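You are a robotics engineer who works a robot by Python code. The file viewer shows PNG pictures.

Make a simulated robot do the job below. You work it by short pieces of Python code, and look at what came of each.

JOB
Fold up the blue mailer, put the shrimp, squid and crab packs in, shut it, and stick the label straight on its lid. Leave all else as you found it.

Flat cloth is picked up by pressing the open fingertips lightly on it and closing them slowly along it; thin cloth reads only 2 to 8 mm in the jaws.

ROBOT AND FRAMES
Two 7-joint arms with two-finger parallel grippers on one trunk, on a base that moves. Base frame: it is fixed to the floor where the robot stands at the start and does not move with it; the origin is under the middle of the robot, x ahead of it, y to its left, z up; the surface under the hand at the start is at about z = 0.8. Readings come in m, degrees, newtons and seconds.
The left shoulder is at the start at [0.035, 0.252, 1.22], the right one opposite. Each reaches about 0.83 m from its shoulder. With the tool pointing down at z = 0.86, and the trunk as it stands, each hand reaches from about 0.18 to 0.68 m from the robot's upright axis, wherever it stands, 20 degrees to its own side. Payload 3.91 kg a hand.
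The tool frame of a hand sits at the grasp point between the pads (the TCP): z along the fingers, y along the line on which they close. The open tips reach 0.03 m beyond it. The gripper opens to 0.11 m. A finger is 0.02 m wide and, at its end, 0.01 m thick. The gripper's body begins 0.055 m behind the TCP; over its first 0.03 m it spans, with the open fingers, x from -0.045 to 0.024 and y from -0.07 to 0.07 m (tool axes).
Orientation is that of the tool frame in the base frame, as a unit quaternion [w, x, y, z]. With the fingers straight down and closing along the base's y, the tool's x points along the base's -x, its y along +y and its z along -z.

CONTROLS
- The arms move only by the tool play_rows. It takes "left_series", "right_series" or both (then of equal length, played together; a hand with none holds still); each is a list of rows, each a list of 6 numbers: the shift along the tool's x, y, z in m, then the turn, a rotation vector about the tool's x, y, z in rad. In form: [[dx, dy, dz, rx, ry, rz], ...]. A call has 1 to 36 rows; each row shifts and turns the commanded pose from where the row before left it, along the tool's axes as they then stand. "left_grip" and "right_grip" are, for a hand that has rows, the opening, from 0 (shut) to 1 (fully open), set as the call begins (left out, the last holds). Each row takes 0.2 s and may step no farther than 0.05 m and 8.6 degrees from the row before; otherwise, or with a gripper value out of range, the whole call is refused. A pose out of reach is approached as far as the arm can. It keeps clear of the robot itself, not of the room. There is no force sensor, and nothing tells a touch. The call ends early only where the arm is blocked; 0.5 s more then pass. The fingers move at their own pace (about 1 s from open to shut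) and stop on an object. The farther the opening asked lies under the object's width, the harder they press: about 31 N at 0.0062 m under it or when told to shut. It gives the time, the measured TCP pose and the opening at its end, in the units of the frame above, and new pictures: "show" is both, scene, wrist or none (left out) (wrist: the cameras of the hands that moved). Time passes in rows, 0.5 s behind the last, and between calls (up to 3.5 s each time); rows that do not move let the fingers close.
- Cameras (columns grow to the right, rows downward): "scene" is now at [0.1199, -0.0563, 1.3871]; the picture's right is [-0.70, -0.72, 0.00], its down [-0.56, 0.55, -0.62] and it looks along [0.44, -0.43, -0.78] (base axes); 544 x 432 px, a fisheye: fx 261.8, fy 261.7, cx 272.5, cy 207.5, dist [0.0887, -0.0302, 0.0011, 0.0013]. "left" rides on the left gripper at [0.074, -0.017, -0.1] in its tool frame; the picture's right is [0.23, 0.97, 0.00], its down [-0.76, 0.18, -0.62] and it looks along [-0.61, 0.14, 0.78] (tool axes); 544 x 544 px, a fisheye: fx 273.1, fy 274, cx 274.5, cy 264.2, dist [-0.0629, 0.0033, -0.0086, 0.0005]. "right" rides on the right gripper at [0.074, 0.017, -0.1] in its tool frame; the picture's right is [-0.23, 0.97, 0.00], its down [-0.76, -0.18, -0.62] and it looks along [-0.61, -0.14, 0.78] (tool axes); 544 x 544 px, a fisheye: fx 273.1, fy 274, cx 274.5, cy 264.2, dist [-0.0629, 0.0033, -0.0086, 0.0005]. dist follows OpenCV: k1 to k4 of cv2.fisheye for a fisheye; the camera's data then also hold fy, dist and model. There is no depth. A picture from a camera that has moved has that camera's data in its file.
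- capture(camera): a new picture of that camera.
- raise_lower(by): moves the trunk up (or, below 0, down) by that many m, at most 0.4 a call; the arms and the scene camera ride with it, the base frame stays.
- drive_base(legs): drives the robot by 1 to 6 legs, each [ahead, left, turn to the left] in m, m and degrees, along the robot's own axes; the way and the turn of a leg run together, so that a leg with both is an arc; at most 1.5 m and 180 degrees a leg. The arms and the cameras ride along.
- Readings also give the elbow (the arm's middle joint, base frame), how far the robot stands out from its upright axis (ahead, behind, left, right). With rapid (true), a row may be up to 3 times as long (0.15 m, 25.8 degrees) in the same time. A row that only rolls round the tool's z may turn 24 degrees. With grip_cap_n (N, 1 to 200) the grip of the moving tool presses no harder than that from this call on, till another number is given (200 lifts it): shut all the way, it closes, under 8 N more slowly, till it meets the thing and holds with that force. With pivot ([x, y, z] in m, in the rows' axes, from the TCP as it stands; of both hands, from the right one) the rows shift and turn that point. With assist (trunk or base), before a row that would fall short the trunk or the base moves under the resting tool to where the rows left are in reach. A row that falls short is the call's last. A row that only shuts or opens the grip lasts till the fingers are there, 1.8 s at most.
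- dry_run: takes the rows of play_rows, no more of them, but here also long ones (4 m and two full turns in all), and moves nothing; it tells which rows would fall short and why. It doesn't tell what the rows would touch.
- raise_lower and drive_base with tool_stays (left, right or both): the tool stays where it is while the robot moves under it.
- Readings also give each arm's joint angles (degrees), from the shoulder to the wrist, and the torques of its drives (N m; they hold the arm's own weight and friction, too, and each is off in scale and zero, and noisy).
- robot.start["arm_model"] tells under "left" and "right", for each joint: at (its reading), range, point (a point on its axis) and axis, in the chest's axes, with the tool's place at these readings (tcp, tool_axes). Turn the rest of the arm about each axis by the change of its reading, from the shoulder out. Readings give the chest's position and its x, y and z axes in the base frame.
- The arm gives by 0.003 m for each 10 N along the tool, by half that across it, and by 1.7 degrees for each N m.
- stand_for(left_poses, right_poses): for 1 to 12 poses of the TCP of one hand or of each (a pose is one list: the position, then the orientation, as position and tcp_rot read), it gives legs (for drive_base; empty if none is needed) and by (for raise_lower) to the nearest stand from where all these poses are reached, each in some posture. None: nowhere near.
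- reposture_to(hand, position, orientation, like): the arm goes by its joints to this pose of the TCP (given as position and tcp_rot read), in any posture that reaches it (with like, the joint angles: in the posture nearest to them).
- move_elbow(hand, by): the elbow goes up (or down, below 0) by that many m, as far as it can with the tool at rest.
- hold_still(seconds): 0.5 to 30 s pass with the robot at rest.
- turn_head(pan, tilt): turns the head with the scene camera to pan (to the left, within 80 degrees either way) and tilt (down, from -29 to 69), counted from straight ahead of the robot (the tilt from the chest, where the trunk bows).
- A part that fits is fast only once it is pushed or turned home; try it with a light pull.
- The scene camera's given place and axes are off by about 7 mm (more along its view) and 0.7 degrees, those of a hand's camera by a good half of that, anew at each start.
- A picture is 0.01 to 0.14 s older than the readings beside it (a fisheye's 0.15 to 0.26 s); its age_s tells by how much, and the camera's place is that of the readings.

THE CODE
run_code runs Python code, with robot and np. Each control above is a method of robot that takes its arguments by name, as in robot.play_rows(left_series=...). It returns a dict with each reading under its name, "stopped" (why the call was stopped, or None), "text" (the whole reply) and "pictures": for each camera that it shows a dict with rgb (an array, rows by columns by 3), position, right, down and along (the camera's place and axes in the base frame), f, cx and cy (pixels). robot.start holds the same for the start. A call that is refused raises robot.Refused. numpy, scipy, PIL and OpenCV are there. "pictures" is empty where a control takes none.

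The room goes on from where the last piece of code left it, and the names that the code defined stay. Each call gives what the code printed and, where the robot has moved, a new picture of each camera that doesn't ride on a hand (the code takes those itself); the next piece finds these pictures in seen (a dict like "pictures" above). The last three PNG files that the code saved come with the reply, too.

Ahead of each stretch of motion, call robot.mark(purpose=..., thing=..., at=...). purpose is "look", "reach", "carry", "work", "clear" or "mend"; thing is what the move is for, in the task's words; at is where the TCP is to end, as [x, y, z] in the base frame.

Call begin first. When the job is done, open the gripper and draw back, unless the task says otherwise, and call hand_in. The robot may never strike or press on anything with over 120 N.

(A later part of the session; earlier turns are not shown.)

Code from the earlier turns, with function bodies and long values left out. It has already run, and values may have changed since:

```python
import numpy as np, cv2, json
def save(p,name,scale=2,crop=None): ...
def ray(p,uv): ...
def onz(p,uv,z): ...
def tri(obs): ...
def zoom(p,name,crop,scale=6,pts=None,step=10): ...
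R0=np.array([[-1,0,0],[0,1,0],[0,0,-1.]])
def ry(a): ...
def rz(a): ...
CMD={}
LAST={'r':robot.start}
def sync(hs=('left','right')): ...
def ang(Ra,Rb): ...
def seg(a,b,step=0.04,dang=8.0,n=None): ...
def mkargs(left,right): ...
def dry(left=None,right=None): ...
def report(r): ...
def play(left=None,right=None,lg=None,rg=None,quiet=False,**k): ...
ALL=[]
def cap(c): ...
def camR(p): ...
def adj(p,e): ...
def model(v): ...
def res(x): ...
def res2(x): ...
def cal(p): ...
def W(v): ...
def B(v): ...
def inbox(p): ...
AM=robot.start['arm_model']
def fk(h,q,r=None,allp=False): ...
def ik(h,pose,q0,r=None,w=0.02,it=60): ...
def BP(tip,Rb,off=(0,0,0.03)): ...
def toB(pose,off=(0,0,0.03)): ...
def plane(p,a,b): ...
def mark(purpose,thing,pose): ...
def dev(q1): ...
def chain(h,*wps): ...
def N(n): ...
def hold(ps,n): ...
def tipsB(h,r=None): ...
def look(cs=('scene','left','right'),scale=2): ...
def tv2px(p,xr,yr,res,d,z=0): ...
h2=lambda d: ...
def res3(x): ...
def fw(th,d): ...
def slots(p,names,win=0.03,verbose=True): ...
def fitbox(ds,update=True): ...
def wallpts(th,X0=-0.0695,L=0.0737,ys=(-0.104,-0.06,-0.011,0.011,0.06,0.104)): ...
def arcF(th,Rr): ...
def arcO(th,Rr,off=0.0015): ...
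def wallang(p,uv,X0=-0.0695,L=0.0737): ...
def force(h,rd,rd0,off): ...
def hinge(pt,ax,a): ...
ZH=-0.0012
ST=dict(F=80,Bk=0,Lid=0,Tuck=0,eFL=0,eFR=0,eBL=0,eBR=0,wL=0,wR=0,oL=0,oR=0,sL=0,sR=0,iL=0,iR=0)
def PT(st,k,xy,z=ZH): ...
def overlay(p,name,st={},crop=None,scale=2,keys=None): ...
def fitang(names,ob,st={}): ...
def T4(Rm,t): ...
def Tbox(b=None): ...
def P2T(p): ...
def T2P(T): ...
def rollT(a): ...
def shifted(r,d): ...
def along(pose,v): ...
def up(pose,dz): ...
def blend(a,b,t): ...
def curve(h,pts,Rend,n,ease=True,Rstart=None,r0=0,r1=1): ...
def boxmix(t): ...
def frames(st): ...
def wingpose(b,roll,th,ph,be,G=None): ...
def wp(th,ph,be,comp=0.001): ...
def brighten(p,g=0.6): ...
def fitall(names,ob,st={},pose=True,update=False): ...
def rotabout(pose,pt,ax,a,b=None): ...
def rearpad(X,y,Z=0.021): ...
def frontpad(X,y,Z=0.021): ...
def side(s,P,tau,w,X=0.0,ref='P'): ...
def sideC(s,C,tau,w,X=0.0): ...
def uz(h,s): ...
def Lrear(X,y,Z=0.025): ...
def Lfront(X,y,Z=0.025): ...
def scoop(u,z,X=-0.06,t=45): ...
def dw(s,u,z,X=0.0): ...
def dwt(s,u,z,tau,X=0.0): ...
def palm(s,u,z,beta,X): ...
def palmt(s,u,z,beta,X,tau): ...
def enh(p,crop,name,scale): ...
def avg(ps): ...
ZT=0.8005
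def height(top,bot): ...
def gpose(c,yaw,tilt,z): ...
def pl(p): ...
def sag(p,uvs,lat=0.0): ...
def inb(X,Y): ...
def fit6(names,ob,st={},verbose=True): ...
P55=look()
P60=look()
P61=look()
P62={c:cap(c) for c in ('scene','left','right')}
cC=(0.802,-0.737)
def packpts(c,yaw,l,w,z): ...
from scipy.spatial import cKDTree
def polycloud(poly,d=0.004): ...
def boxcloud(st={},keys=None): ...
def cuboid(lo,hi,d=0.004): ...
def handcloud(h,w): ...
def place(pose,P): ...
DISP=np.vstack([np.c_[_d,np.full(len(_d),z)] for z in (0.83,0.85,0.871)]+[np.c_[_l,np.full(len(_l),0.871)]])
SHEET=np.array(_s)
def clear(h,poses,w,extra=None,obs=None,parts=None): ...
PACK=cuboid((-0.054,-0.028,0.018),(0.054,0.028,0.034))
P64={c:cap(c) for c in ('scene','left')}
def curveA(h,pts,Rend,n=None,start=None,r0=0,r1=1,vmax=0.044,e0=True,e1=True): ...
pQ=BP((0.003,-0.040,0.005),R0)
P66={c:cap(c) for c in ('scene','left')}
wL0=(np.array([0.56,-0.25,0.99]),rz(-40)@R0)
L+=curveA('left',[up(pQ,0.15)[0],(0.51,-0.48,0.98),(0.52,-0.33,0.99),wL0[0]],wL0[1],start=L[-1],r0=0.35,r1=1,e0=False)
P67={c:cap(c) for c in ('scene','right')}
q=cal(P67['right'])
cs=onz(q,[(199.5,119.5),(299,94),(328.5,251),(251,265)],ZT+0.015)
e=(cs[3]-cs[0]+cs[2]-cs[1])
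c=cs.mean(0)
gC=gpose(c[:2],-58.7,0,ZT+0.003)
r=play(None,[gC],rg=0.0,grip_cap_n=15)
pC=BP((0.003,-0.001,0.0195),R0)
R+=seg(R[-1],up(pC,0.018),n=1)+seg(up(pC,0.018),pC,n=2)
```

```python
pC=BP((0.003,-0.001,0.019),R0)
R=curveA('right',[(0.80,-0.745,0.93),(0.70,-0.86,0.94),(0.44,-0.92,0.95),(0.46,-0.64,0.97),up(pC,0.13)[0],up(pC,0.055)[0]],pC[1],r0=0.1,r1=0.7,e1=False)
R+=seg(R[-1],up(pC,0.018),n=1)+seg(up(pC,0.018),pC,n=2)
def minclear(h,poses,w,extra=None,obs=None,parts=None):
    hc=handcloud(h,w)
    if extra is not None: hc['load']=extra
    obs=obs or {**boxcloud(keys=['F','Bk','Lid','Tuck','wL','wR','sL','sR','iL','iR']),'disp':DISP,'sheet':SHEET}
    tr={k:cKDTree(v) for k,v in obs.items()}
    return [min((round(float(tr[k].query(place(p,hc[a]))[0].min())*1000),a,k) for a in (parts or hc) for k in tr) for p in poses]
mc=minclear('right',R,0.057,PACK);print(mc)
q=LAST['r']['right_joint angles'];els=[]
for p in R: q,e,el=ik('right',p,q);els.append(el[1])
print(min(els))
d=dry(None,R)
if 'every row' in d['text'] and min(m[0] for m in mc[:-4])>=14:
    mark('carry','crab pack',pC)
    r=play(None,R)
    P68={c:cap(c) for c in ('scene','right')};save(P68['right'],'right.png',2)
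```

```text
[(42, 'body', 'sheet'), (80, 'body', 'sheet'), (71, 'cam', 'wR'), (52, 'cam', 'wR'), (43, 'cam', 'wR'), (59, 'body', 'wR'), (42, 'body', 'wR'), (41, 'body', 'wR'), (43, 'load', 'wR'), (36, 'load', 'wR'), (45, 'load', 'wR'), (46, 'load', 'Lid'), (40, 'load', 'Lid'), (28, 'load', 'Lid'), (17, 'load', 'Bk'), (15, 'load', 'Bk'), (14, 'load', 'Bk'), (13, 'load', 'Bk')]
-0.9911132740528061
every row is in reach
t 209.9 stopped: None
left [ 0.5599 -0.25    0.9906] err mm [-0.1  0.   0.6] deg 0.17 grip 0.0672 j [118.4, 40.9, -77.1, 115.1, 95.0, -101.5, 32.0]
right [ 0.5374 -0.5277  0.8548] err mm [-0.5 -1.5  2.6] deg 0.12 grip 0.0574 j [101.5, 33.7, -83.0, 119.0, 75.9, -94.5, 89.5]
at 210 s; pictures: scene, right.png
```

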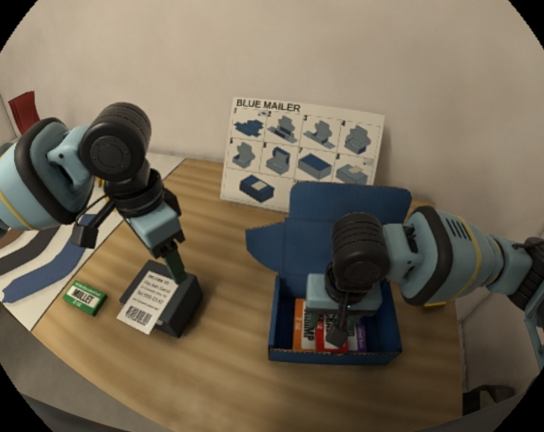

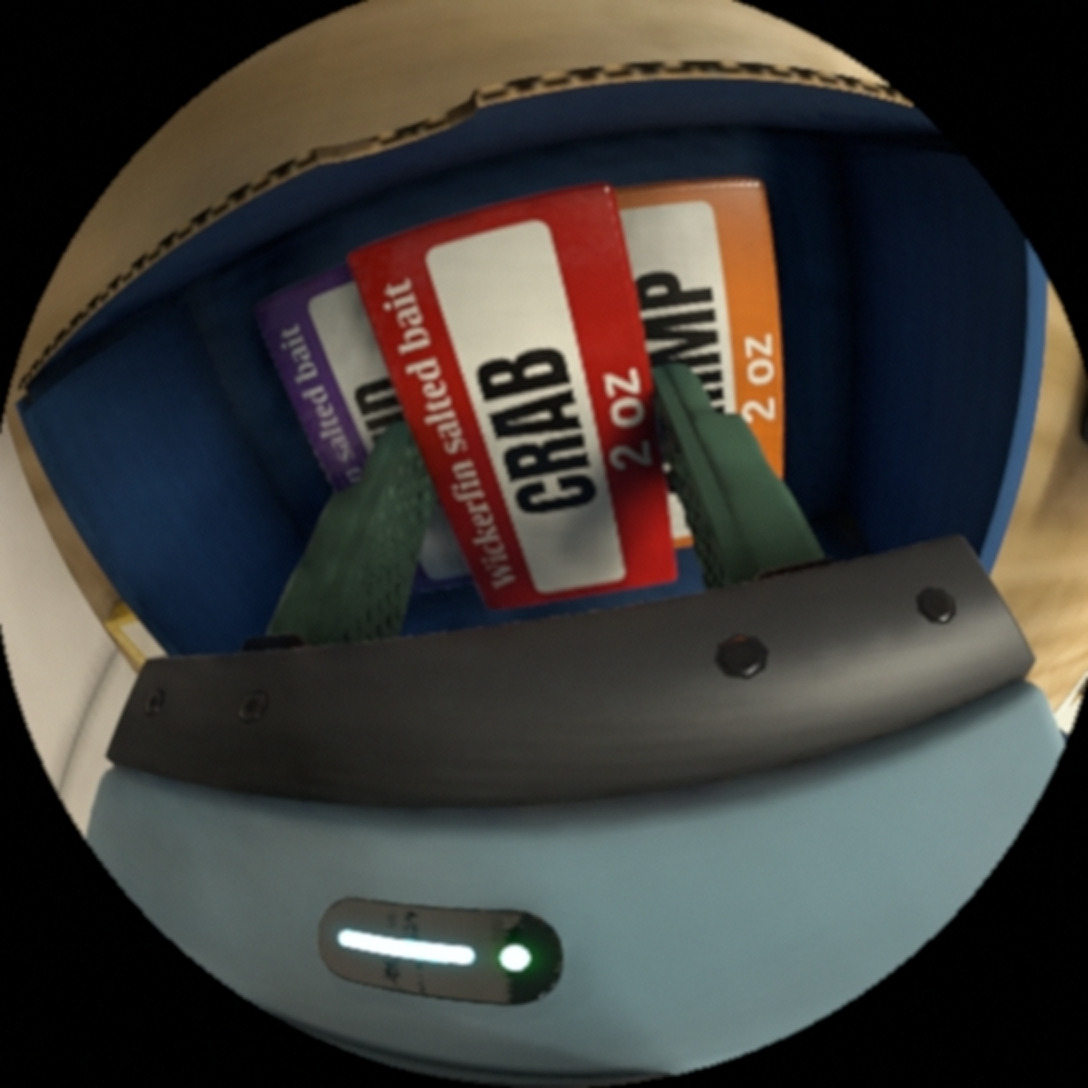

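```python
def Gw(sig,s0,d0,al):
    a=np.radians(al);sh=np.array([1.,0,0]);dh=np.array([0,sig*1.,0])
    z=-np.cos(a)*sh-np.sin(a)*dh;x=np.cos(a)*dh-np.sin(a)*sh;Rm=np.c_[x,np.cross(z,x),z]
    tip=np.array([0.144+s0,sig*(0.096+d0),ZH]);return T4(Rm,tip-0.03*z)
def wpose(k,G,phi,be): return T2P(Tbox(None)@frames({**ST,'Lid':90+phi-ST['Bk'],k:be})[k]@G)
GL=Gw(1,0.072,0.055,40);GR=Gw(-1,0.088,0.047,12)
ph0=ST['Bk']+ST['Lid']-90
def HX(): return PT({},'Lid',(0.144,0))
def dirv(a): a=np.radians(a);return np.array([-np.sin(a),0,np.cos(a)])
def nrm(a): a=np.radians(a);return np.array([np.cos(a),0,np.sin(a)])
PROF=np.array([(0,0),(0.005,0),(0.009,-0.004),(0.01,-0.010)])
def RV(psi): return ry(-psi)@rz(90)@R0
def vpose(phi,th,psi,w,l=0.048,Y=0.0,gap=0):
    "right hand whose front fingertip touches the flap's outer face at l from the fold"
    Rb=RV(psi);n=nrm(phi+th);c=HX()+0.135*dirv(phi)+l*dirv(phi+th)+(0.0014+gap)*n;c[1]=Y
    pts=np.array([(0,w/2+a,0.03+b) for a,b in PROF]);k=np.argmin(pts@Rb.T@n)
    return BP(c,Rb,off=pts[k])
def backgap(pose,phi,w):
    pts=np.array([(0,-w/2-a,0.03+b) for a,b in PROF]);p=B(place(pose,pts))-HX()
    g=p@nrm(phi)-0.0014;k=np.argmin(g);return round(g[k]*1000,1),round((p@dirv(phi))[k],4)
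for th in (0,20,40,60,80,90,100,110,114): print(th,[backgap(vpose(38,th,psi,0.062),38,0.062) for psi in (-5,0,5,10)])
def RLab(yaw,pitch,side=1): return rz(yaw)@ry(pitch)@ry(-90)@rz(90*side)@R0
print(RLab(0,20,1).round(2),RLab(0,20,-1).round(2))
Lp=[wpose('wL',GL,ph0,0),wpose('wL',GL,ph0,93),wpose('wL',GL,38,92),along(wpose('wL',GL,38,92),(0,0,-0.06))]
Rp=[wpose('wR',GR,ph0,0),wpose('wR',GR,ph0,93),wpose('wR',GR,38,92),along(wpose('wR',GR,38,92),(0,0,-0.12)),vpose(38,0,0,0.062),vpose(38,110,0,0.062),vpose(70,110,32,0.062)]
for sd in (1,-1):
    Rw=RLab(-15,20,sd);lp=(np.array([0.498,-0.177,0.872])-Rw[:,2]*0.03,Rw)
    Lab=[lp,along(lp,(0,0,-0.04)),BP((-0.04,-0.02,0.09),RLab(0,22,sd))]
    print(sd,robot.stand_for(left_poses=[pl(p) for p in Lp+Lab],right_poses=[pl(p) for p in Rp])['text'])
print(robot.stand_for(left_poses=[pl(p) for p in Lp],right_poses=[pl(p) for p in Rp])['text'])
for P in (P55,P60,P61):
    try:
        rd=P['scene']['rd'];print(rd['robot x, y, heading'],rd['chest position'],rd['chest axes'],rd['trunk travel left (down, up)'])
    except Exception as e: print('x',e)
```

```text
0 [(np.float64(49.2), np.float64(0.1317)), (np.float64(53.5), np.float64(0.1361)), (np.float64(57.4), np.float64(0.141)), (np.float64(60.8), np.float64(0.1461))]
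20 [(np.float64(32.5), np.float64(0.1349)), (np.float64(36.3), np.float64(0.1393)), (np.float64(39.7), np.float64(0.1441)), (np.float64(42.7), np.float64(0.1491))]
40 [(np.float64(17.8), np.float64(0.127)), (np.float64(21.6), np.float64(0.1314)), (np.float64(25.0), np.float64(0.1362)), (np.float64(28.0), np.float64(0.1412))]
60 [(np.float64(3.1), np.float64(0.1179)), (np.float64(6.6), np.float64(0.122)), (np.float64(9.7), np.float64(0.1264)), (np.float64(16.9), np.float64(0.1288))]
80 [(np.float64(-3.1), np.float64(0.1024)), (np.float64(0.4), np.float64(0.1065)), (np.float64(3.6), np.float64(0.1109)), (np.float64(6.3), np.float64(0.1156))]
90 [(np.float64(-4.1), np.float64(0.0941)), (np.float64(-0.5), np.float64(0.0982)), (np.float64(2.6), np.float64(0.1026)), (np.float64(5.3), np.float64(0.1073))]
100 [(np.float64(-3.6), np.float64(0.0858)), (np.float64(-0.1), np.float64(0.0899)), (np.float64(3.1), np.float64(0.0943)), (np.float64(5.8), np.float64(0.0989))]
110 [(np.float64(-1.6), np.float64(0.0776)), (np.float64(1.9), np.float64(0.0817)), (np.float64(5.0), np.float64(0.0861)), (np.float64(7.8), np.float64(0.0908))]
114 [(np.float64(-0.5), np.float64(0.0745)), (np.float64(3.0), np.float64(0.0786)), (np.float64(6.2), np.float64(0.083)), (np.float64(8.9), np.float64(0.0876))]
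[[-0.   -0.34  0.94]
 [-1.    0.    0.  ]
 [-0.   -0.94 -0.34]] [[-0.    0.34  0.94]
 [ 1.    0.    0.  ]
 [-0.    0.94 -0.34]]
1 legs: [[-0.075, 0.0, 0.0], [0.0, 0.0, -15.0]]
by: 0.1
-1 legs: [[-0.075, 0.0, 0.0], [0.0, 0.0, -15.0]]
by: 0.1
legs: [[-0.075, 0.0, 0.0], [0.0, 0.0, -15.0]]
by: 0.1
[0.0392, -0.4692, -8.3] [0.0523, -0.4704, 1.2266] [[0.9507, -0.1399, -0.2768], [0.1455, 0.9894, -0.0001], [0.2739, -0.0401, 0.9609]] [-0.475, 0.039]
[0.0392, -0.4692, -8.3] [0.089, -0.4752, 1.1217] [[0.8664, -0.1275, -0.4829], [0.1455, 0.9894, -0.0001], [0.4777, -0.0702, 0.8757]] [-0.375, 0.139]
[0.1221, -0.436, 2.6] [0.1716, -0.4346, 1.1217] [[0.8744, 0.0415, -0.4835], [-0.0477, 0.9989, -0.0005], [0.4829, 0.0235, 0.8753]] [-0.376, 0.138]
at 210 s; pictures: scene
```

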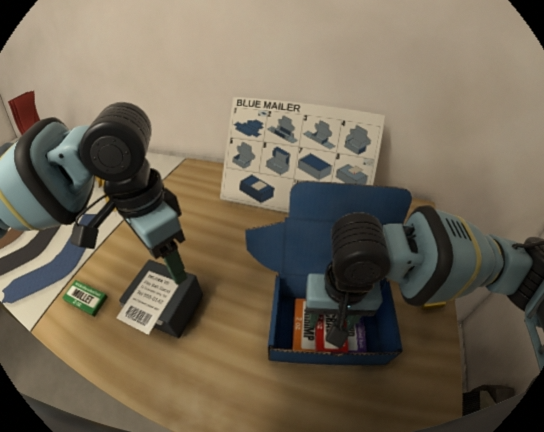

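```python
def fakeR(x,y,hd,upz):
    a,z,b=(0.0131,1.2266,16.07) if upz else (0.05,1.1217,28.9)
    C=rz(hd)@ry(b);c=np.array([x,y,0])+rz(hd)@np.array([a,0,z])
    return {'chest axes':C.T.tolist(),'chest position':c.tolist()}
def margin(h,q):
    rg=np.array(AM[h]['range']);m=np.minimum(q-rg[:,0],rg[:,1]-q);k=np.argmin(m);return round(float(m[k])),int(k+1)
def runseq(h,ps,r,q0,n=3):
    q=np.array(q0,float);out=[];prev=None
    for p in ps:
        for pp in ([p] if prev is None else seg(prev,p,n=n)): q,e,el=ik(h,pp,q,r,it=25 if prev is not None else 60)
        prev=p;out.append((margin(h,q) if e<1e-3 else ('X',round(e,3)),q.round(),el.round(2)))
    return out
Rw=RLab(-15,20,1);lp=(np.array([0.498,-0.177,0.872])-Rw[:,2]*0.03,Rw)
Lab=[along(lp,(0,0,-0.05)),lp,BP((-0.04,-0.02,0.09),RLab(0,22,1)),BP((-0.09,-0.02,0.11),RLab(0,22,1))]
Rp2=Rp+[vpose(80,100,10,0.062)]
qL=LAST['r']['left_joint angles'];qR=LAST['r']['right_joint angles']
for stn in [(0.05,-0.44,-12,1),(0.03,-0.49,-3,1),(0.0,-0.49,-3,1),(-0.03,-0.49,-3,1),(0.0,-0.44,-3,1),(0.0,-0.44,2.6,1),(-0.03,-0.44,2.6,1),(-0.03,-0.44,-5,1),(-0.03,-0.46,-3,0),(-0.06,-0.46,-3,0)]:
    r_=fakeR(*stn)
    print(stn,'L',[o[0] for o in runseq('left',Lp+Lab,r_,qL)]);print('      R',[o[0] for o in runseq('right',Rp2,r_,qR)])
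```

```text
(0.05, -0.44, -12, 1) L [(48, 6), (16, 6), (9, 6), (5, 6), ('X', np.float64(0.203)), (3, 7), (12, 2), (13, 2)]
      R [(26, 6), (30, 6), (22, 4), (0, 4), (28, 6), (30, 2), (35, 2), (33, 2)]
(0.03, -0.49, -3, 1) L [(38, 6), (25, 6), (23, 6), (18, 6), ('X', np.float64(0.199)), (17, 7), (15, 2), (15, 2)]
      R [(28, 6), (29, 6), (22, 4), (1, 4), (28, 6), (33, 2), (36, 2), (35, 2)]
(0.0, -0.49, -3, 1) L [(35, 6), (29, 6), (28, 6), (22, 6), ('X', np.float64(0.155)), (21, 7), (14, 2), (15, 2)]
      R [(27, 6), (29, 6), (27, 4), (6, 4), (27, 6), (30, 2), (35, 2), (33, 2)]
(-0.03, -0.49, -3, 1) L [(18, 4), (33, 6), (32, 6), (26, 6), ('X', np.float64(0.001)), (25, 7), (14, 2), (15, 2)]
      R [(17, 4), (29, 6), (33, 4), (11, 4), (26, 2), (26, 2), (35, 2), (31, 2)]
(0.0, -0.44, -3, 1) L [(37, 6), (28, 6), (24, 6), (18, 6), ('X', np.float64(0.004)), (23, 7), (9, 2), (10, 2)]
      R [(26, 6), (30, 6), (24, 4), (2, 4), (27, 6), (33, 6), (38, 4), (41, 2)]
(0.0, -0.44, 2.6, 1) L [(24, 4), (31, 6), (28, 6), (22, 6), (1, 7), (22, 7), (8, 2), (9, 2)]
      R [(27, 6), (29, 6), (20, 4), ('X', np.float64(0.021)), (26, 6), (32, 6), (33, 4), (42, 6)]
(-0.03, -0.44, 2.6, 1) L [('X', np.float64(0.022)), ('X', np.float64(0.905)), ('X', np.float64(1.186)), ('X', np.float64(0.25)), (5, 3), (19, 3), (13, 7), (14, 2)]
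      R [(26, 6), (30, 6), (25, 4), (3, 4), (26, 6), (32, 6), (39, 4), (42, 6)]
(-0.03, -0.44, -5, 1) L [(28, 4), (31, 6), (27, 6), (20, 6), ('X', np.float64(0.001)), (23, 7), (9, 2), (11, 2)]
      R [('X', np.float64(0.008)), ('X', np.float64(1.004)), ('X', np.float64(0.869)), ('X', np.float64(0.889)), ('X', np.float64(0.685)), ('X', np.float64(0.383)), ('X', np.float64(0.893)), ('X', np.float64(0.879))]
(-0.03, -0.46, -3, 0) L [(28, 6), (22, 6), (15, 6), (5, 6), ('X', np.float64(0.099)), (8, 7), (16, 2), (13, 2)]
      R [(15, 6), (20, 6), (17, 4), (0, 4), (17, 6), (24, 6), (34, 4), (34, 6)]
(-0.06, -0.46, -3, 0) L [(25, 6), (25, 6), (21, 6), (11, 6), ('X', np.float64(0.063)), (16, 4), (17, 2), (14, 2)]
      R [(15, 6), (19, 6), (24, 4), (5, 4), (16, 6), (23, 6), (37, 6), (34, 6)]
at 210 s; pictures: none, as the robot has not moved
```

```python
def RLab(yaw,pitch,side=1,skew=0): return rz(yaw)@ry(pitch)@rz(skew)@ry(-90)@rz(90*side)@R0
for stn in [(0.0,-0.49,-3,1),(-0.01,-0.48,-2,1)]:
  r_=fakeR(*stn)
  o=runseq('left',Lp,r_,qL);print(stn,[(a[0],a[1],a[2]) for a in o]);q1=o[-1][1]
  for sd in (1,-1):
    for sk in (0,-20):
        Rw=RLab(-15,20,sd,sk);lp=(np.array([0.498,-0.177,0.872])-Rw[:,2]*0.03,Rw)
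        Lab=[Lp[-1],along(lp,(0,0,-0.05)),lp,BP((-0.04,-0.02,0.09),RLab(0,22,sd,sk)),BP((-0.09,-0.02,0.11),RLab(0,22,sd,sk))]
        o=runseq('left',Lab,r_,q1,n=8);print(sd,sk,[a[0] for a in o[1:]],o[2][1],o[2][2],o[3][1],o[3][2])
```

```text
(0.0, -0.49, -3, 1) [((35, 6), array([ 88.,  24., -69.,  47., 109., -80., -72.]), array([ 0.35, -0.14,  1.13])), ((29, 6), array([ 88.,  25., -82., 102.,  40., -86.,  78.]), array([ 0.35, -0.14,  1.13])), ((28, 6), array([  69.,   27., -100.,  108.,  -29.,  -87.,  104.]), array([ 0.3 , -0.13,  1.03])), ((22, 6), array([ 60.,  29., -95., 118., -36., -93.,  96.]), array([ 0.26, -0.12,  1.  ]))]
1 0 [(6, 7), (28, 4), (5, 2), (13, 2)] [ -1.  46.  -9. 116.   5. -20. 128.] [ 0.02 -0.    0.99] [ 12. -18. -35. 101. -55. -50. 129.] [ 0.04 -0.36  0.91]
1 -20 [(7, 7), (37, 7), (19, 2), (21, 2)] [ 15.  69. -33. 105.  18.   8. 135.] [0.08 0.06 1.09] [ 16.  -4. -35. 109. -20. -43. 115.] [ 0.07 -0.28  0.89]
-1 0 [(20, 4), (28, 4), (27, 6), (24, 6)] [ 57.  74. -89. 116. -46. -39.  29.] [0.14 0.07 1.13] [ 55.  10. -82. 101. -27. -88.  -7.] [ 0.26 -0.23  0.97]
-1 -20 [(34, 4), (39, 4), (35, 4), (25, 4)] [  60.   77.  -89.  105. -106.  -20.   89.] [0.14 0.07 1.15] [ 63.  23. -89. 109. -21. -66.   1.] [ 0.28 -0.15  1.  ]
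(-0.01, -0.48, -2, 1) [((33, 6), array([ 90.,  18., -68.,  38., 108., -82., -76.]), array([ 0.35, -0.16,  1.14])), ((30, 6), array([ 89.,  22., -83.,  98.,  40., -85.,  77.]), array([ 0.34, -0.14,  1.13])), ((29, 6), array([  71.,   24., -100.,  105.,  -27.,  -86.,  104.]), array([ 0.29, -0.13,  1.03])), ((23, 6), array([ 62.,  26., -96., 115., -34., -92.,  96.]), array([ 0.26, -0.12,  1.  ]))]
1 0 [(5, 7), (29, 4), (5, 2), (12, 2)] [  4.  46. -13. 115.   4. -22. 128.] [0.02 0.   0.98] [ 16. -18. -37.  97. -55. -51. 131.] [ 0.05 -0.35  0.91]
1 -20 [(8, 7), (37, 7), (18, 2), (20, 2)] [ 24.  68. -41. 103.  19.   6. 135.] [0.08 0.07 1.08] [ 19.  -5. -36. 105. -20. -43. 116.] [ 0.07 -0.28  0.89]
-1 0 [(21, 4), (29, 4), (29, 6), (24, 6)] [ 60.  71. -90. 115. -43. -38.  26.] [0.14 0.07 1.12] [ 58.   7. -83.  97. -25. -86.  -6.] [ 0.26 -0.23  0.97]
-1 -20 [(35, 4), (41, 4), (39, 4), (29, 4)] [  63.   74.  -91.  103. -103.  -19.   87.] [0.13 0.08 1.14] [ 65.  20. -91. 105. -20. -65.   2.] [ 0.28 -0.15  1.01]
at 210 s; pictures: none, as the robot has not moved
```

```python
es=np.array([p['rd']['right_elbow'] for p in ALL if 'right_elbow' in p['rd']]);print(es[np.argsort(es[:,1])[:6]])
r_=fakeR(0.0,-0.48,-3,1)
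wR0=(np.array([0.42,-0.66,1.07]),rz(30)@R0)
for o in runseq('right',[wR0]+Rp2,r_,qR): print(o)
print(LAST['r']['right_elbow'],LAST['r']['stands out'])
# wall: foot line seen by the right wrist camera earlier
q=cal(P62['right']);print(onz(q,[(165,180),(200,232),(120,110)],0.0), onz(q,[(104,178)],0.1))
print(q['position'],ray(q,[(104,178),(30,247),(0,295)]))
```

```text
[[ 0.1182 -1.0402  1.1601]
 [ 0.1182 -1.0402  1.1601]
 [ 0.1182 -1.0402  1.1601]
 [ 0.1182 -1.0402  1.1601]
 [ 0.1182 -1.0402  1.1601]
 [ 0.1182 -1.0402  1.1601]]
((20, 6), array([108.,  39., -85., 112.,  93., -95.,  39.]), array([ 0.28, -0.94,  1.23]))
((27, 6), array([100.,  18., -84.,  47.,  96., -88., -61.]), array([ 0.34, -0.83,  1.19]))
((30, 6), array([103.,  22., -91.,  78.,  81., -85.,  60.]), array([ 0.33, -0.84,  1.2 ]))
((27, 4), array([  92.,   32., -104.,  117.,   18.,  -81.,  102.]), array([ 0.3 , -0.9 ,  1.14]))
((5, 4), array([  94.,   34.,  -98.,  139.,   24., -102.,  104.]), array([ 0.3 , -0.91,  1.16]))
((28, 6), array([111.,   8., -95.,  70.,  96., -87., -29.]), array([ 0.35, -0.77,  1.25]))
((32, 2), array([104.,   9., -98.,  71.,  91., -82., -27.]), array([ 0.35, -0.77,  1.21]))
((37, 2), array([ 101.,   14., -109.,  101.,   47.,  -74.,   10.]), array([ 0.34, -0.8 ,  1.18]))
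((35, 2), array([  96.,   12., -102.,   84.,   71.,  -73.,  -13.]), array([ 0.34, -0.79,  1.16]))
[0.4895, -0.8335, 1.027] [0.504, 0.299, 0.517, 0.477]
[[ 0.4072 -1.2884  0.    ]
 [ 0.6694 -1.3924  0.    ]
 [ 0.0495 -1.1548  0.    ]] [[ 0.1788 -1.3916  0.1   ]]
[ 0.4959 -0.7289  0.9916] [[-0.2745 -0.5737 -0.7717]
 [-0.3802 -0.7865 -0.4866]
 [-0.4049 -0.8681 -0.2871]]
at 210 s; pictures: none, as the robot has not moved
```

```python
wR0=(np.array([0.52,-0.57,0.975]),rz(20)@R0)
R=seg(pC,up(pC,0.04),n=1)
R+=curveA('right',[up(pC,0.11)[0],wR0[0]],wR0[1],start=R[-1],r0=0.3,r1=1,e0=False,n=4)
print(minclear('right',R,0.07),[round(ang(a[1],b[1]),1) for a,b in zip([pC]+R,R)])
d=dry(None,R)
if 'every row' in d['text'] and max(ang(a[1],b[1]) for a,b in zip([pC]+R,R))<20:
    mark('clear','crab pack',wR0)
    r=play(None,[pC],rg=0.64,quiet=True);print(r['right_grip_width'])
    try: r=play(None,R)
    except robot.Refused as e: print(e)
P69={c:cap(c) for c in ('scene','right')};save(P69['right'],'right.png',2)
```

```text
[(32, 'body', 'Lid'), (36, 'body', 'Lid'), (38, 'body', 'Lid'), (43, 'body', 'Tuck'), (47, 'body', 'Tuck')] [np.float64(0.0), np.float64(0.3), np.float64(10.1), np.float64(8.1), np.float64(4.5)]
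every row is in reach
0.0706
row 3 steps farther than a row can; nothing moved
at 210 s; pictures: scene, right.png
```

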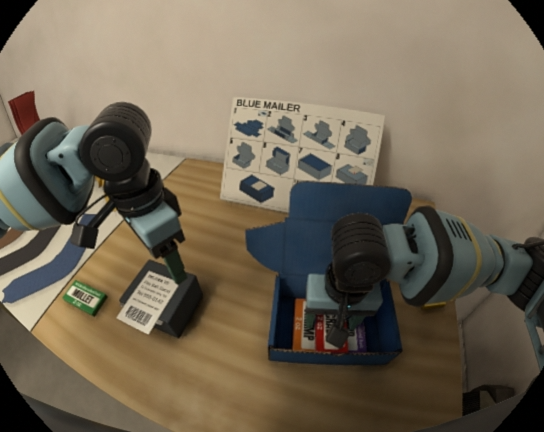

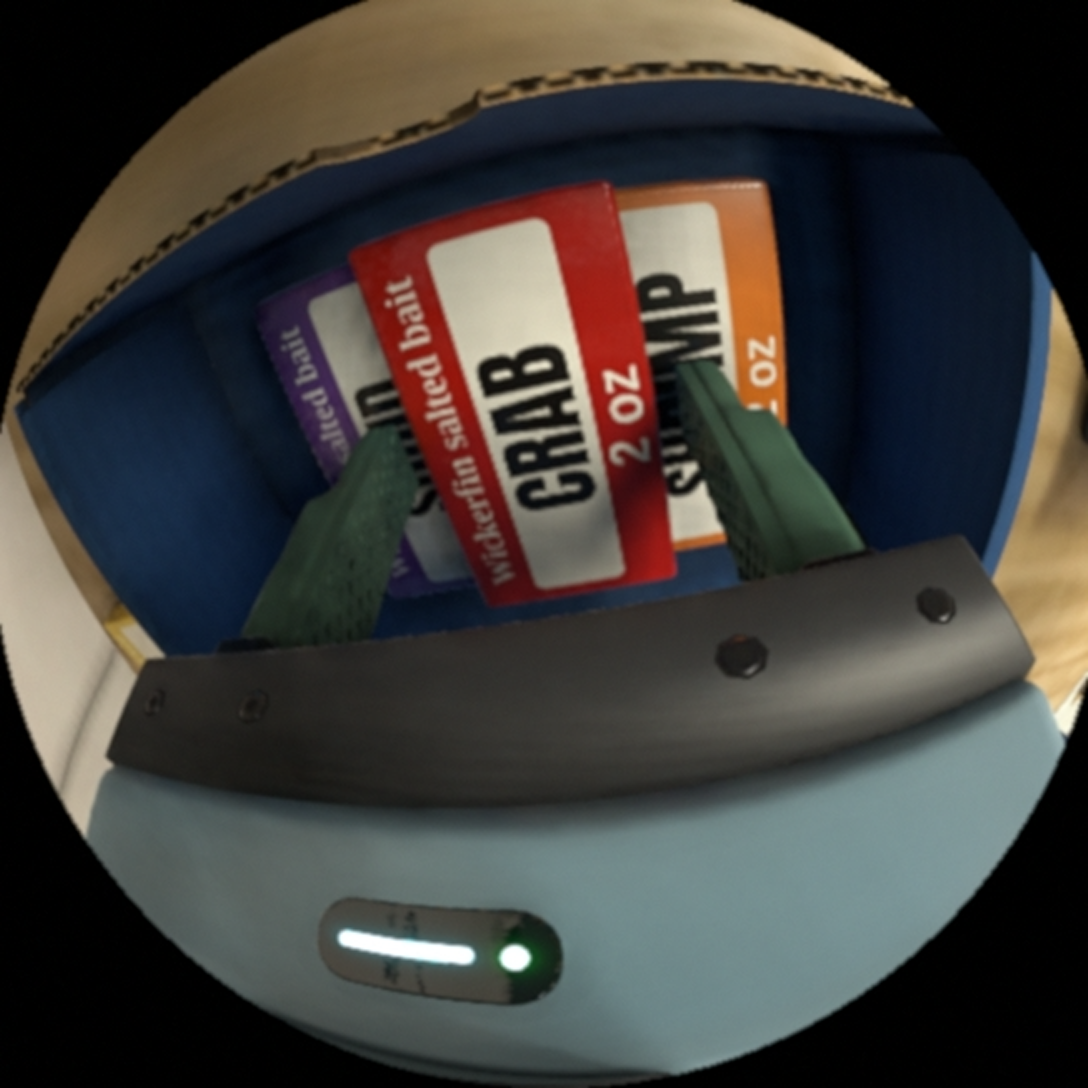

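```python
mark('clear','crab pack',up(pC,0.1))
r=robot.raise_lower(by=0.1);LAST['r']=r;sync();print(r['stopped'],r['right_position'],r['left_position'],r['chest position'])
if r['stopped'] is None and r['right_position'][2]>0.94:
    mark('reach','mailer lid wings',(np.array([0.41,-0.61,0.955]),None))
    r=robot.drive_base(legs=[[-0.122,-0.0445,-5.6]]);LAST['r']=r;sync();print(r['text'])
P70={c:cap(c) for c in ('scene','left','right')}
overlay(P70['scene'],'scene.png',crop=(160,120,420,360),scale=4);overlay(P70['right'],'right.png');overlay(P70['left'],'left.png')
```

```text
None [0.538, -0.5269, 0.9518] [0.5594, -0.2508, 1.0884] [0.1365, -0.4365, 1.2263]
clock: 214.1
left_position: [0.4547, -0.3389, 1.0898]
left_tcp_rot: [0.002, 0.387, 0.922, -0.001]
left_grip_width: 0.0672
left_joint angles: [92.7, 35.2, -62.6, 107.7, 84.9, -111.6, 26.2]
left_joint torques: [17.94, -0.31, 6.52, 0.09, 0.09, 0.07, -0.1]
left_elbow: [0.3356, -0.0768, 1.1683]
right_position: [0.4046, -0.6129, 0.9531]
right_tcp_rot: [-0.001, 0.076, 0.997, -0.001]
right_grip_width: 0.0706
right_joint angles: [75.1, 29.0, -67.0, 111.2, 66.7, -105.2, 79.2]
right_joint torques: [18.93, -0.28, 7.81, 2.0, -0.09, 0.11, -0.08]
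right_elbow: [0.2768, -0.8849, 1.0753]
trunk travel left (down, up): [-0.476, 0.039]
robot x, y, heading: [-0.0022, -0.4823, -2.6]
stands out: [0.504, 0.28, 0.497, 0.46]
chest position: [0.0132, -0.4813, 1.2279]
chest axes: [[0.9593, -0.0494, -0.278], [0.0513, 0.9987, -0.0003], [0.2777, -0.014, 0.9606]]
head pan, tilt: [-0.1, 40.0]
at 214 s; pictures: scene, scene.png, right.png, left.png
```

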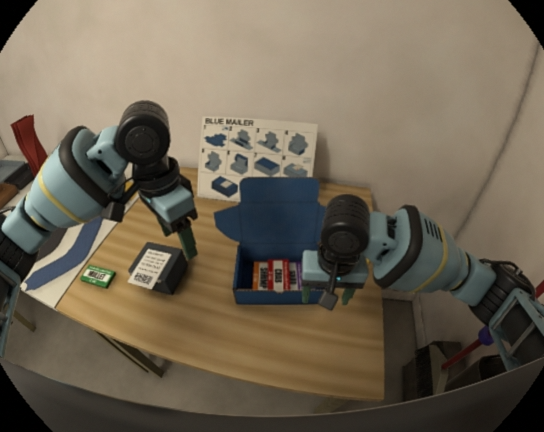

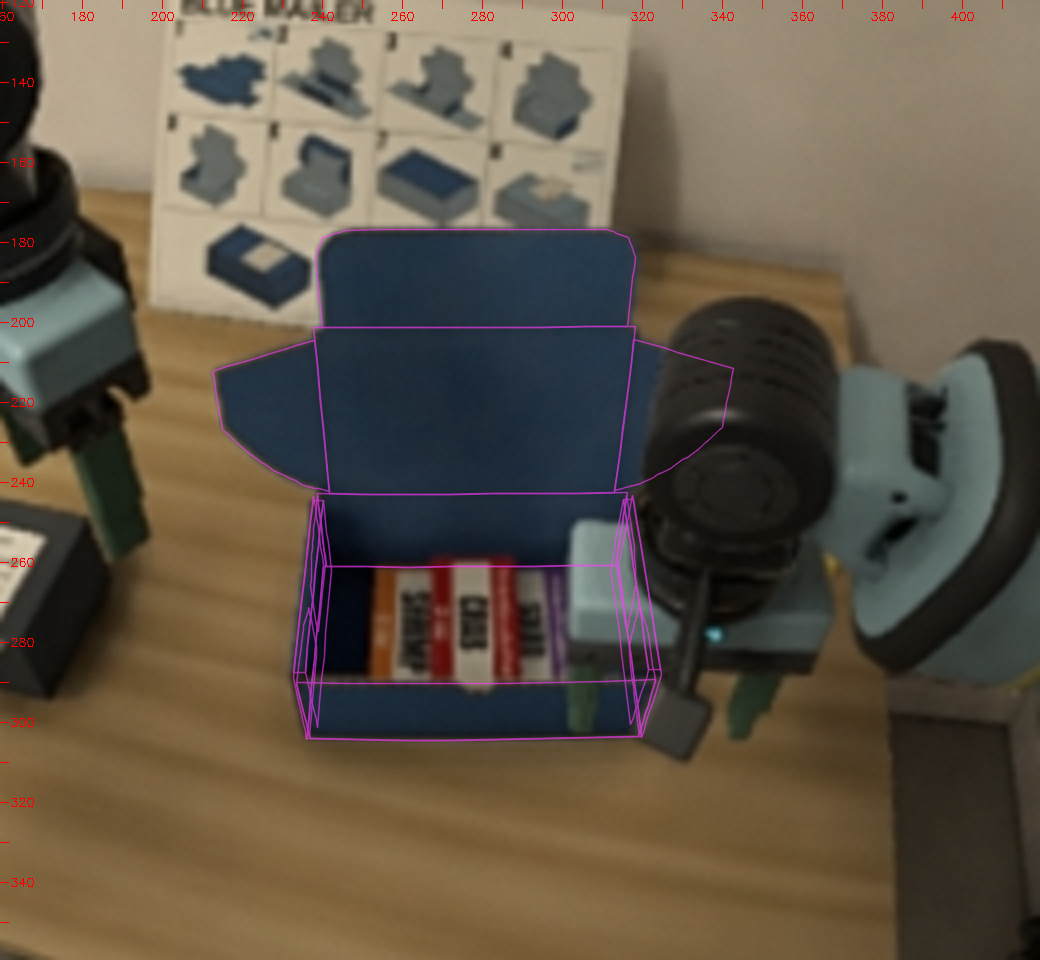

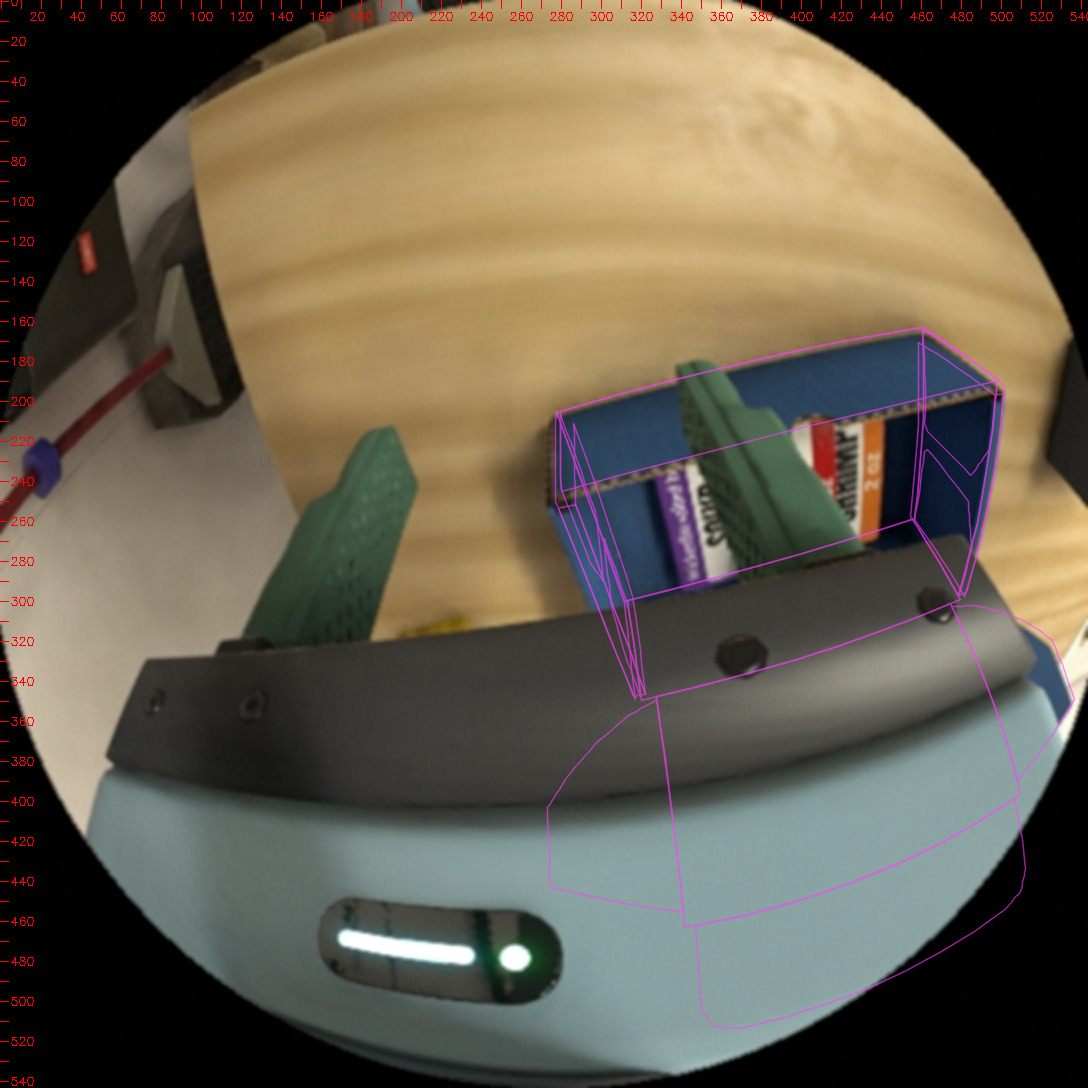

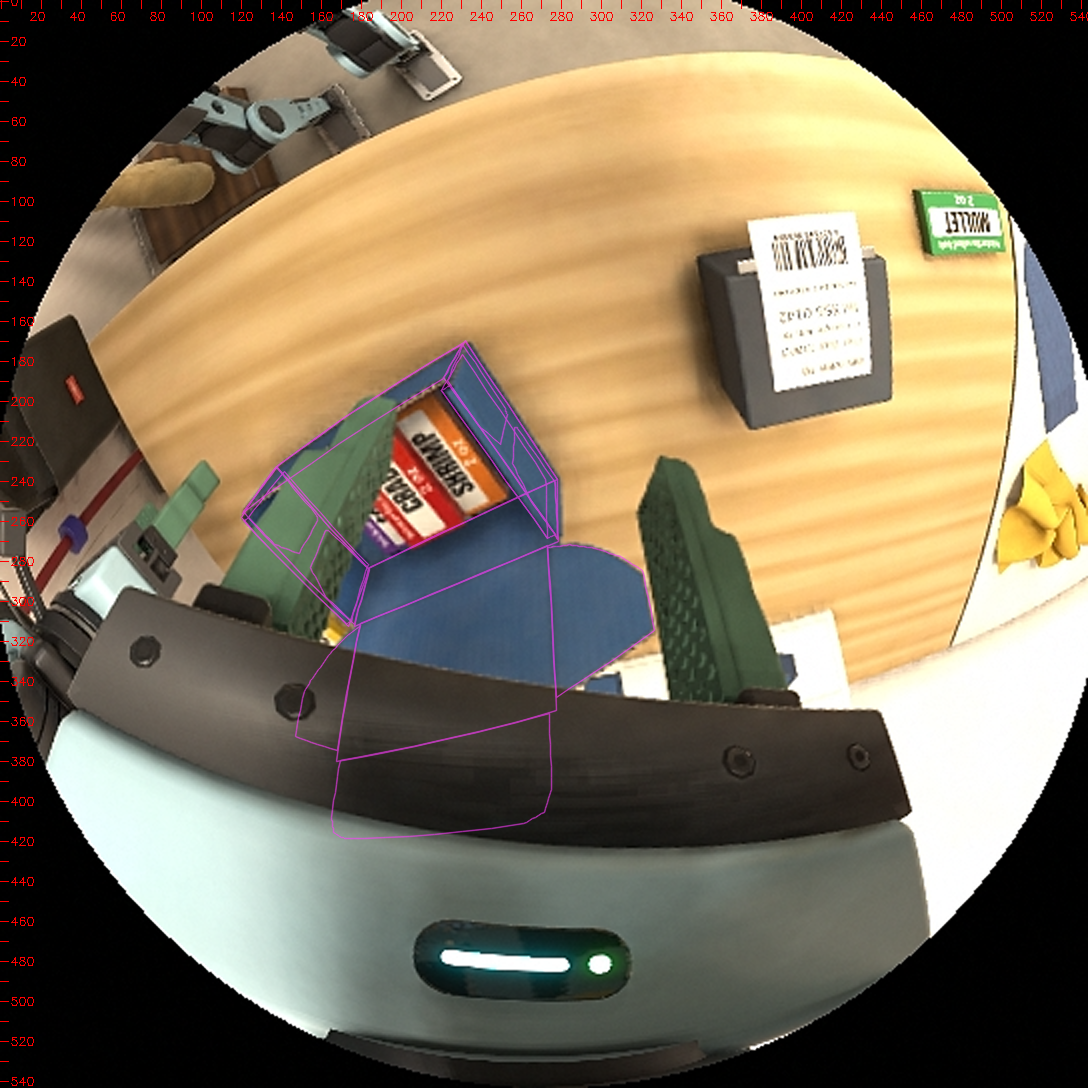

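```python
GL=Gw(1,0.0655,0.0495,40);GR=Gw(-1,0.088,0.048,12)
gL=wpose('wL',GL,ph0,0);gR=wpose('wR',GR,ph0,0)
preL=along(gL,(0,0,-0.045));preR=along(gR,(0,0,-0.035))
L=curveA('left',[(0.55,-0.29,1.08),along(gL,(0,0,-0.09))[0],preL[0]],preL[1],r1=0.9,n=14)
R=curveA('right',[(0.45,-0.68,1.04),(0.58,-0.71,1.10),along(gR,(0,0,-0.08))[0],preR[0]],preR[1],r1=0.95,n=14)
def steps(h,ps): return max(np.linalg.norm(a[0]-b[0]) for a,b in zip([CMD[h]]+ps,ps)).round(3),round(max(ang(a[1],b[1]) for a,b in zip([CMD[h]]+ps,ps)),1)
print(steps('left',L),steps('right',R))
print(minclear('left',L+[gL],0.034));print(minclear('right',R+[gR],0.034))
seq=[(ph0,b) for b in np.linspace(0,96,13)[1:]]+[(p,96 if p<28 else 96-5*(p-28)/10) for p in np.linspace(ph0,38,8)[1:]]
L2=[wpose('wL',GL,*s) for s in seq];R2=[wpose('wR',GR,*s) for s in seq]
def stphi(phi,be,th=0): return {'Lid':90+phi-ST['Bk'],'wL':be,'wR':be,'Tuck':th}
TAB=np.c_[polycloud([(0.3,-0.8),(0.7,-0.8),(0.7,-0.1),(0.35,-0.1)],0.008)[:,:2],];TAB=np.c_[TAB,np.full(len(TAB),ZT)]
for s,a,b in list(zip(seq,L2,R2))[1::2]+[(seq[-1],L2[-1],R2[-1])]:
    o={**boxcloud(stphi(*s),keys=['F','Bk','Lid','Tuck','sL','sR','iL','iR']),'disp':DISP,'table':TAB}
    print(np.round(s),minclear('left',[a],0.003,obs=o),minclear('right',[b],0.003,obs=o),minclear('left',[a],0.003,obs={'R':np.vstack([place(b,v) for v in handcloud('right',0.003).values()])}))
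for th in (60,80,90,100,110,116): print(th,minclear('left',[L2[-1]],0.003,obs=boxcloud(stphi(38,91,th),keys=['Tuck'])))
d=dry(L+[gL]+L2,R+[gR]+R2)
```

```text
(np.float64(0.017), np.float64(5.2)) (np.float64(0.023), np.float64(7.9))
[(164, 'f+', 'wL'), (150, 'f+', 'wL'), (136, 'f+', 'wL'), (123, 'f+', 'wL'), (109, 'f+', 'wL'), (96, 'f+', 'wL'), (84, 'f+', 'wL'), (71, 'f+', 'wL'), (60, 'f+', 'wL'), (50, 'f+', 'wL'), (39, 'f+', 'wL'), (28, 'f+', 'wL'), (21, 'f+', 'wL'), (18, 'f+', 'wL'), (17, 'f+', 'wL')]
[(69, 'f+', 'F'), (79, 'f+', 'F'), (90, 'f+', 'iR'), (103, 'f+', 'iR'), (116, 'body', 'Tuck'), (106, 'body', 'Tuck'), (89, 'f-', 'wR'), (75, 'f-', 'wR'), (64, 'f-', 'wR'), (57, 'f-', 'wR'), (52, 'f-', 'wR'), (42, 'f-', 'wR'), (28, 'f-', 'wR'), (21, 'f-', 'wR'), (16, 'f-', 'wR')]
[-6. 16.] [(42, 'f+', 'Lid')] [(27, 'body', 'Tuck')] [(263, 'f-', 'R')]
[-6. 32.] [(42, 'f+', 'Lid')] [(26, 'body', 'Tuck')] [(229, 'body', 'R')]
[-6. 48.] [(42, 'f+', 'Lid')] [(25, 'body', 'Tuck')] [(179, 'body', 'R')]
[-6. 64.] [(42, 'f+', 'Lid')] [(24, 'body', 'Tuck')] [(132, 'body', 'R')]
[-6. 80.] [(42, 'f+', 'Lid')] [(23, 'body', 'Tuck')] [(86, 'body', 'R')]
[-6. 96.] [(40, 'f-', 'Lid')] [(19, 'body', 'Tuck')] [(35, 'body', 'R')]
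[ 7. 96.] [(40, 'f-', 'Lid')] [(19, 'body', 'Tuck')] [(35, 'body', 'R')]
[19. 96.] [(35, 'f+', 'iL')] [(19, 'body', 'Tuck')] [(35, 'body', 'R')]
[32. 94.] [(18, 'f+', 'iL')] [(20, 'body', 'Tuck')] [(40, 'body', 'R')]
[38. 91.] [(10, 'f+', 'iL')] [(21, 'body', 'Tuck')] [(50, 'body', 'R')]
60 [(14, 'body', 'Tuck')]
80 [(17, 'body', 'Tuck')]
90 [(19, 'f-', 'Tuck')]
100 [(13, 'f-', 'Tuck')]
110 [(8, 'f-', 'Tuck')]
116 [(6, 'f-', 'Tuck')]
every row is in reach
at 214 s; pictures: scene
```

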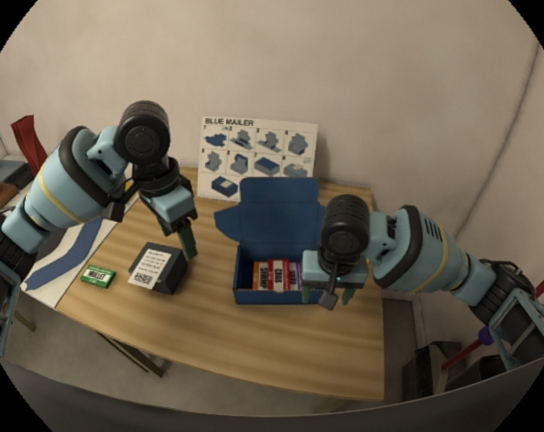

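```python
mark('reach','mailer lid wings',gL)
r=play(L,R,lg=0.31,rg=0.31)
P71={c:cap(c) for c in ('scene','left','right')}
overlay(P71['right'],'right.png',keys=['wR','Lid','Tuck','Bk','sR','iR','F']);overlay(P71['left'],'left.png',keys=['wL','Lid','Tuck','Bk','sL','iL','F'])
```

```text
t 217.3 stopped: None
left [ 0.6301 -0.3364  0.9996] err mm [-0.8 -0.4  0.9] deg 0.29 grip 0.0345 j [86.5, 23.7, -56.4, 47.3, 99.1, -87.5, -70.5]
right [ 0.6145 -0.6863  1.0283] err mm [-0.7  0.6  1.1] deg 0.2 grip 0.0341 j [96.1, 16.7, -65.1, 46.8, 80.9, -98.2, -61.2]
at 217 s; pictures: scene, right.png, left.png
```

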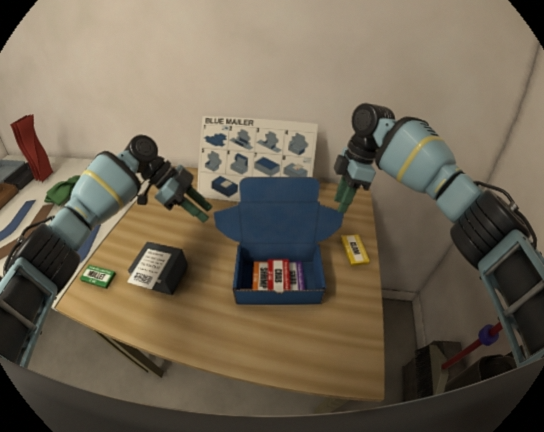

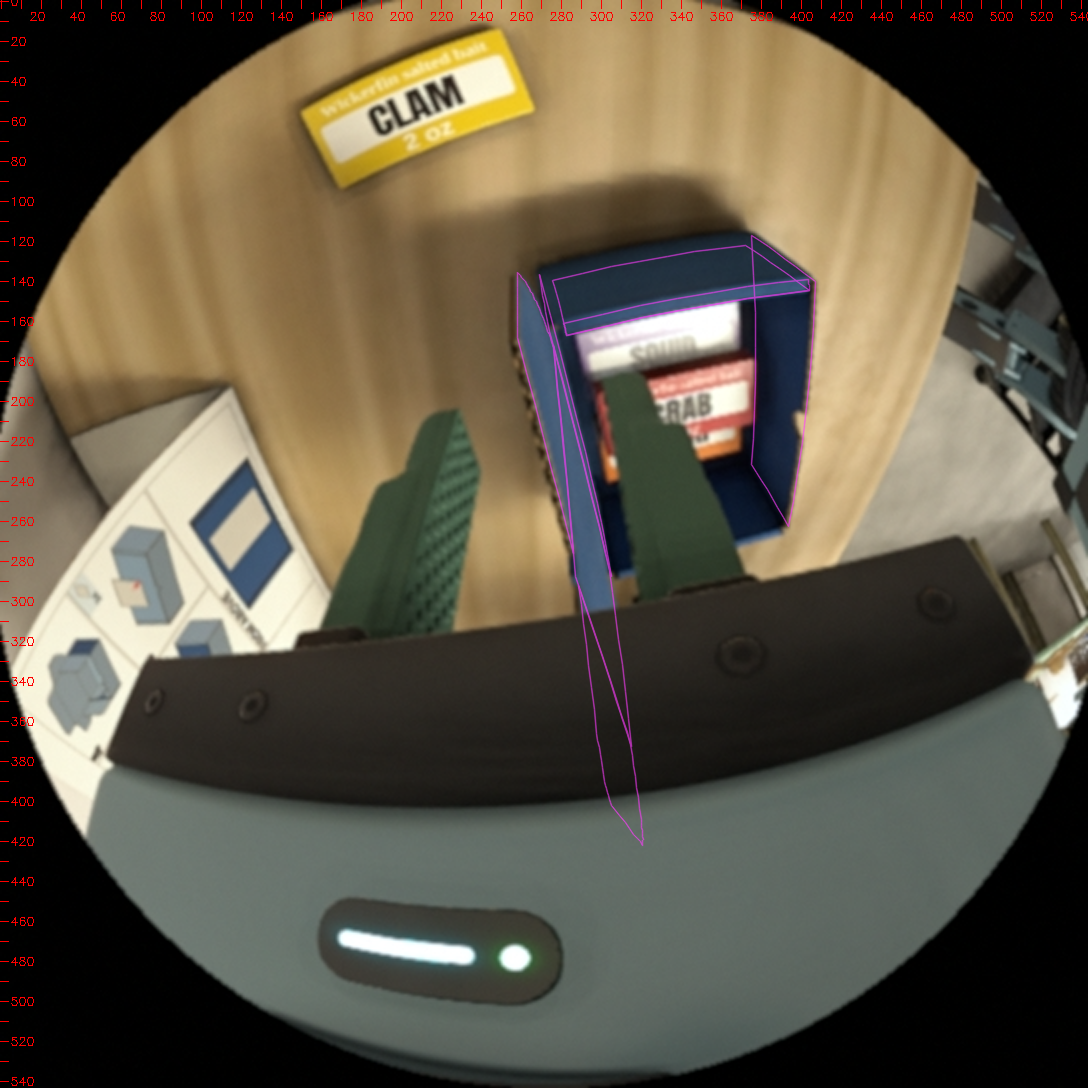

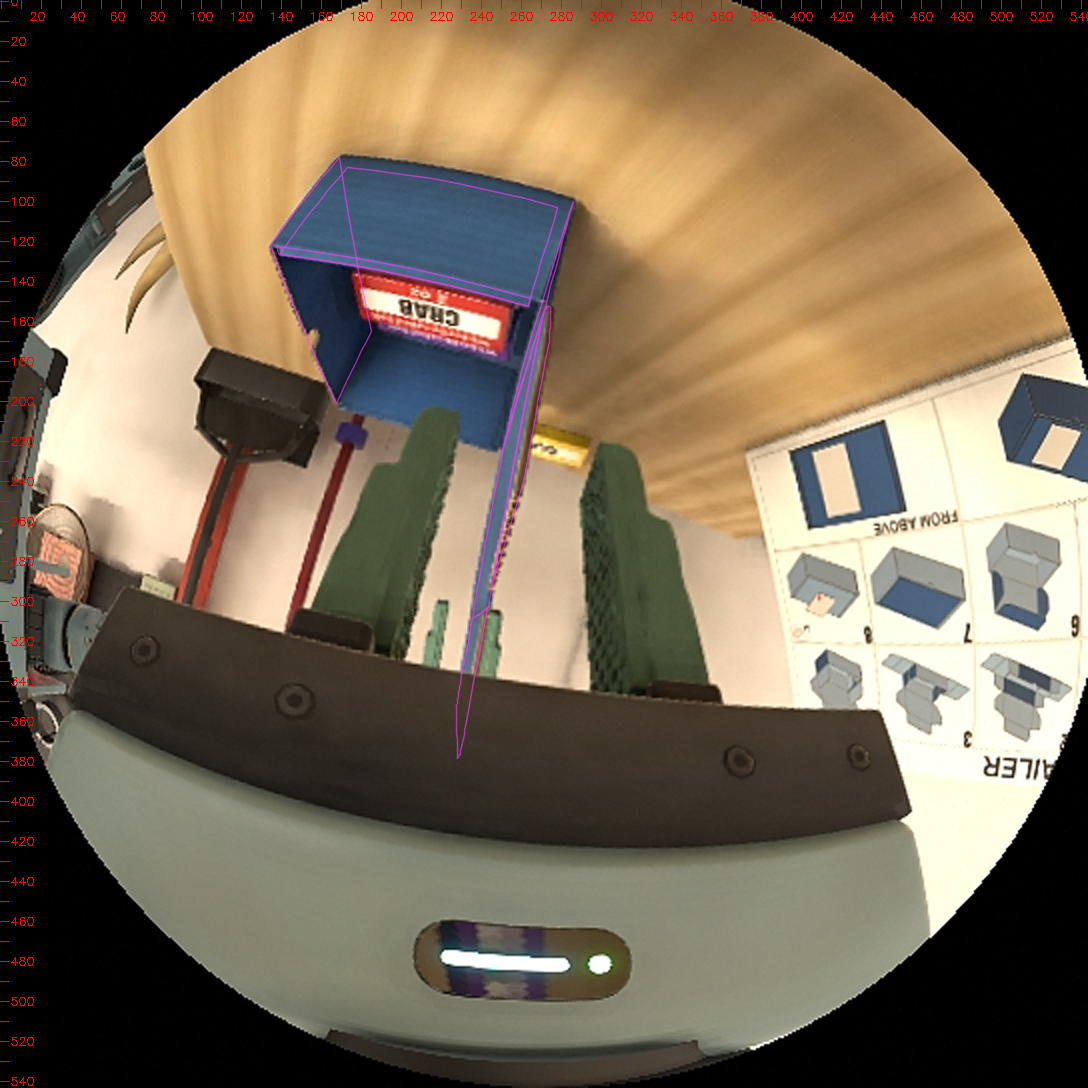

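```python
r=play(seg(CMD['left'],gL,n=2),seg(CMD['right'],gR,n=2),quiet=True)
r=play([gL],[gR],lg=0,rg=0,grip_cap_n=22)
if 0.0005<r['left_grip_width']<0.005 and 0.0005<r['right_grip_width']<0.005:
    mark('work','mailer lid wings',L2[11])
    r=play(L2[:12],R2[:12])
ST.update(wL=96,wR=96)
P72={c:cap(c) for c in ('scene','left','right')}
overlay(P72['right'],'right.png',keys=['wR','wL','Lid','Bk','sR','iR','sL','F']);overlay(P72['left'],'left.png',keys=['wL','wR','Lid','Bk','sL','iL','sR','F'])
```

```text
t 221.0 stopped: None
left [ 0.6256 -0.3648  0.9651] err mm [-0.4 -0.   0.7] deg 0.25 grip 0.0024 j [83.6, 20.9, -56.9, 46.9, 97.4, -83.7, -70.3]
right [ 0.6132 -0.6782  0.9956] err mm [0.9 1.3 2.4] deg 0.06 grip 0.0022 j [93.9, 16.6, -67.7, 47.1, 81.7, -94.4, -61.0]
t 223.9 stopped: None
left [ 0.5527 -0.4371  0.9705] err mm [-1.4 -0.  -0.5] deg 0.45 grip 0.0024 j [75.1, 18.9, -67.2, 98.8, 28.0, -95.0, 70.3]
right [ 0.5615 -0.6179  0.9991] err mm [-0.3 -1.   0.8] deg 0.32 grip 0.0022 j [88.3, 18.2, -67.0, 77.7, 63.0, -99.5, 58.8]
at 224 s; pictures: scene, right.png, left.png
```

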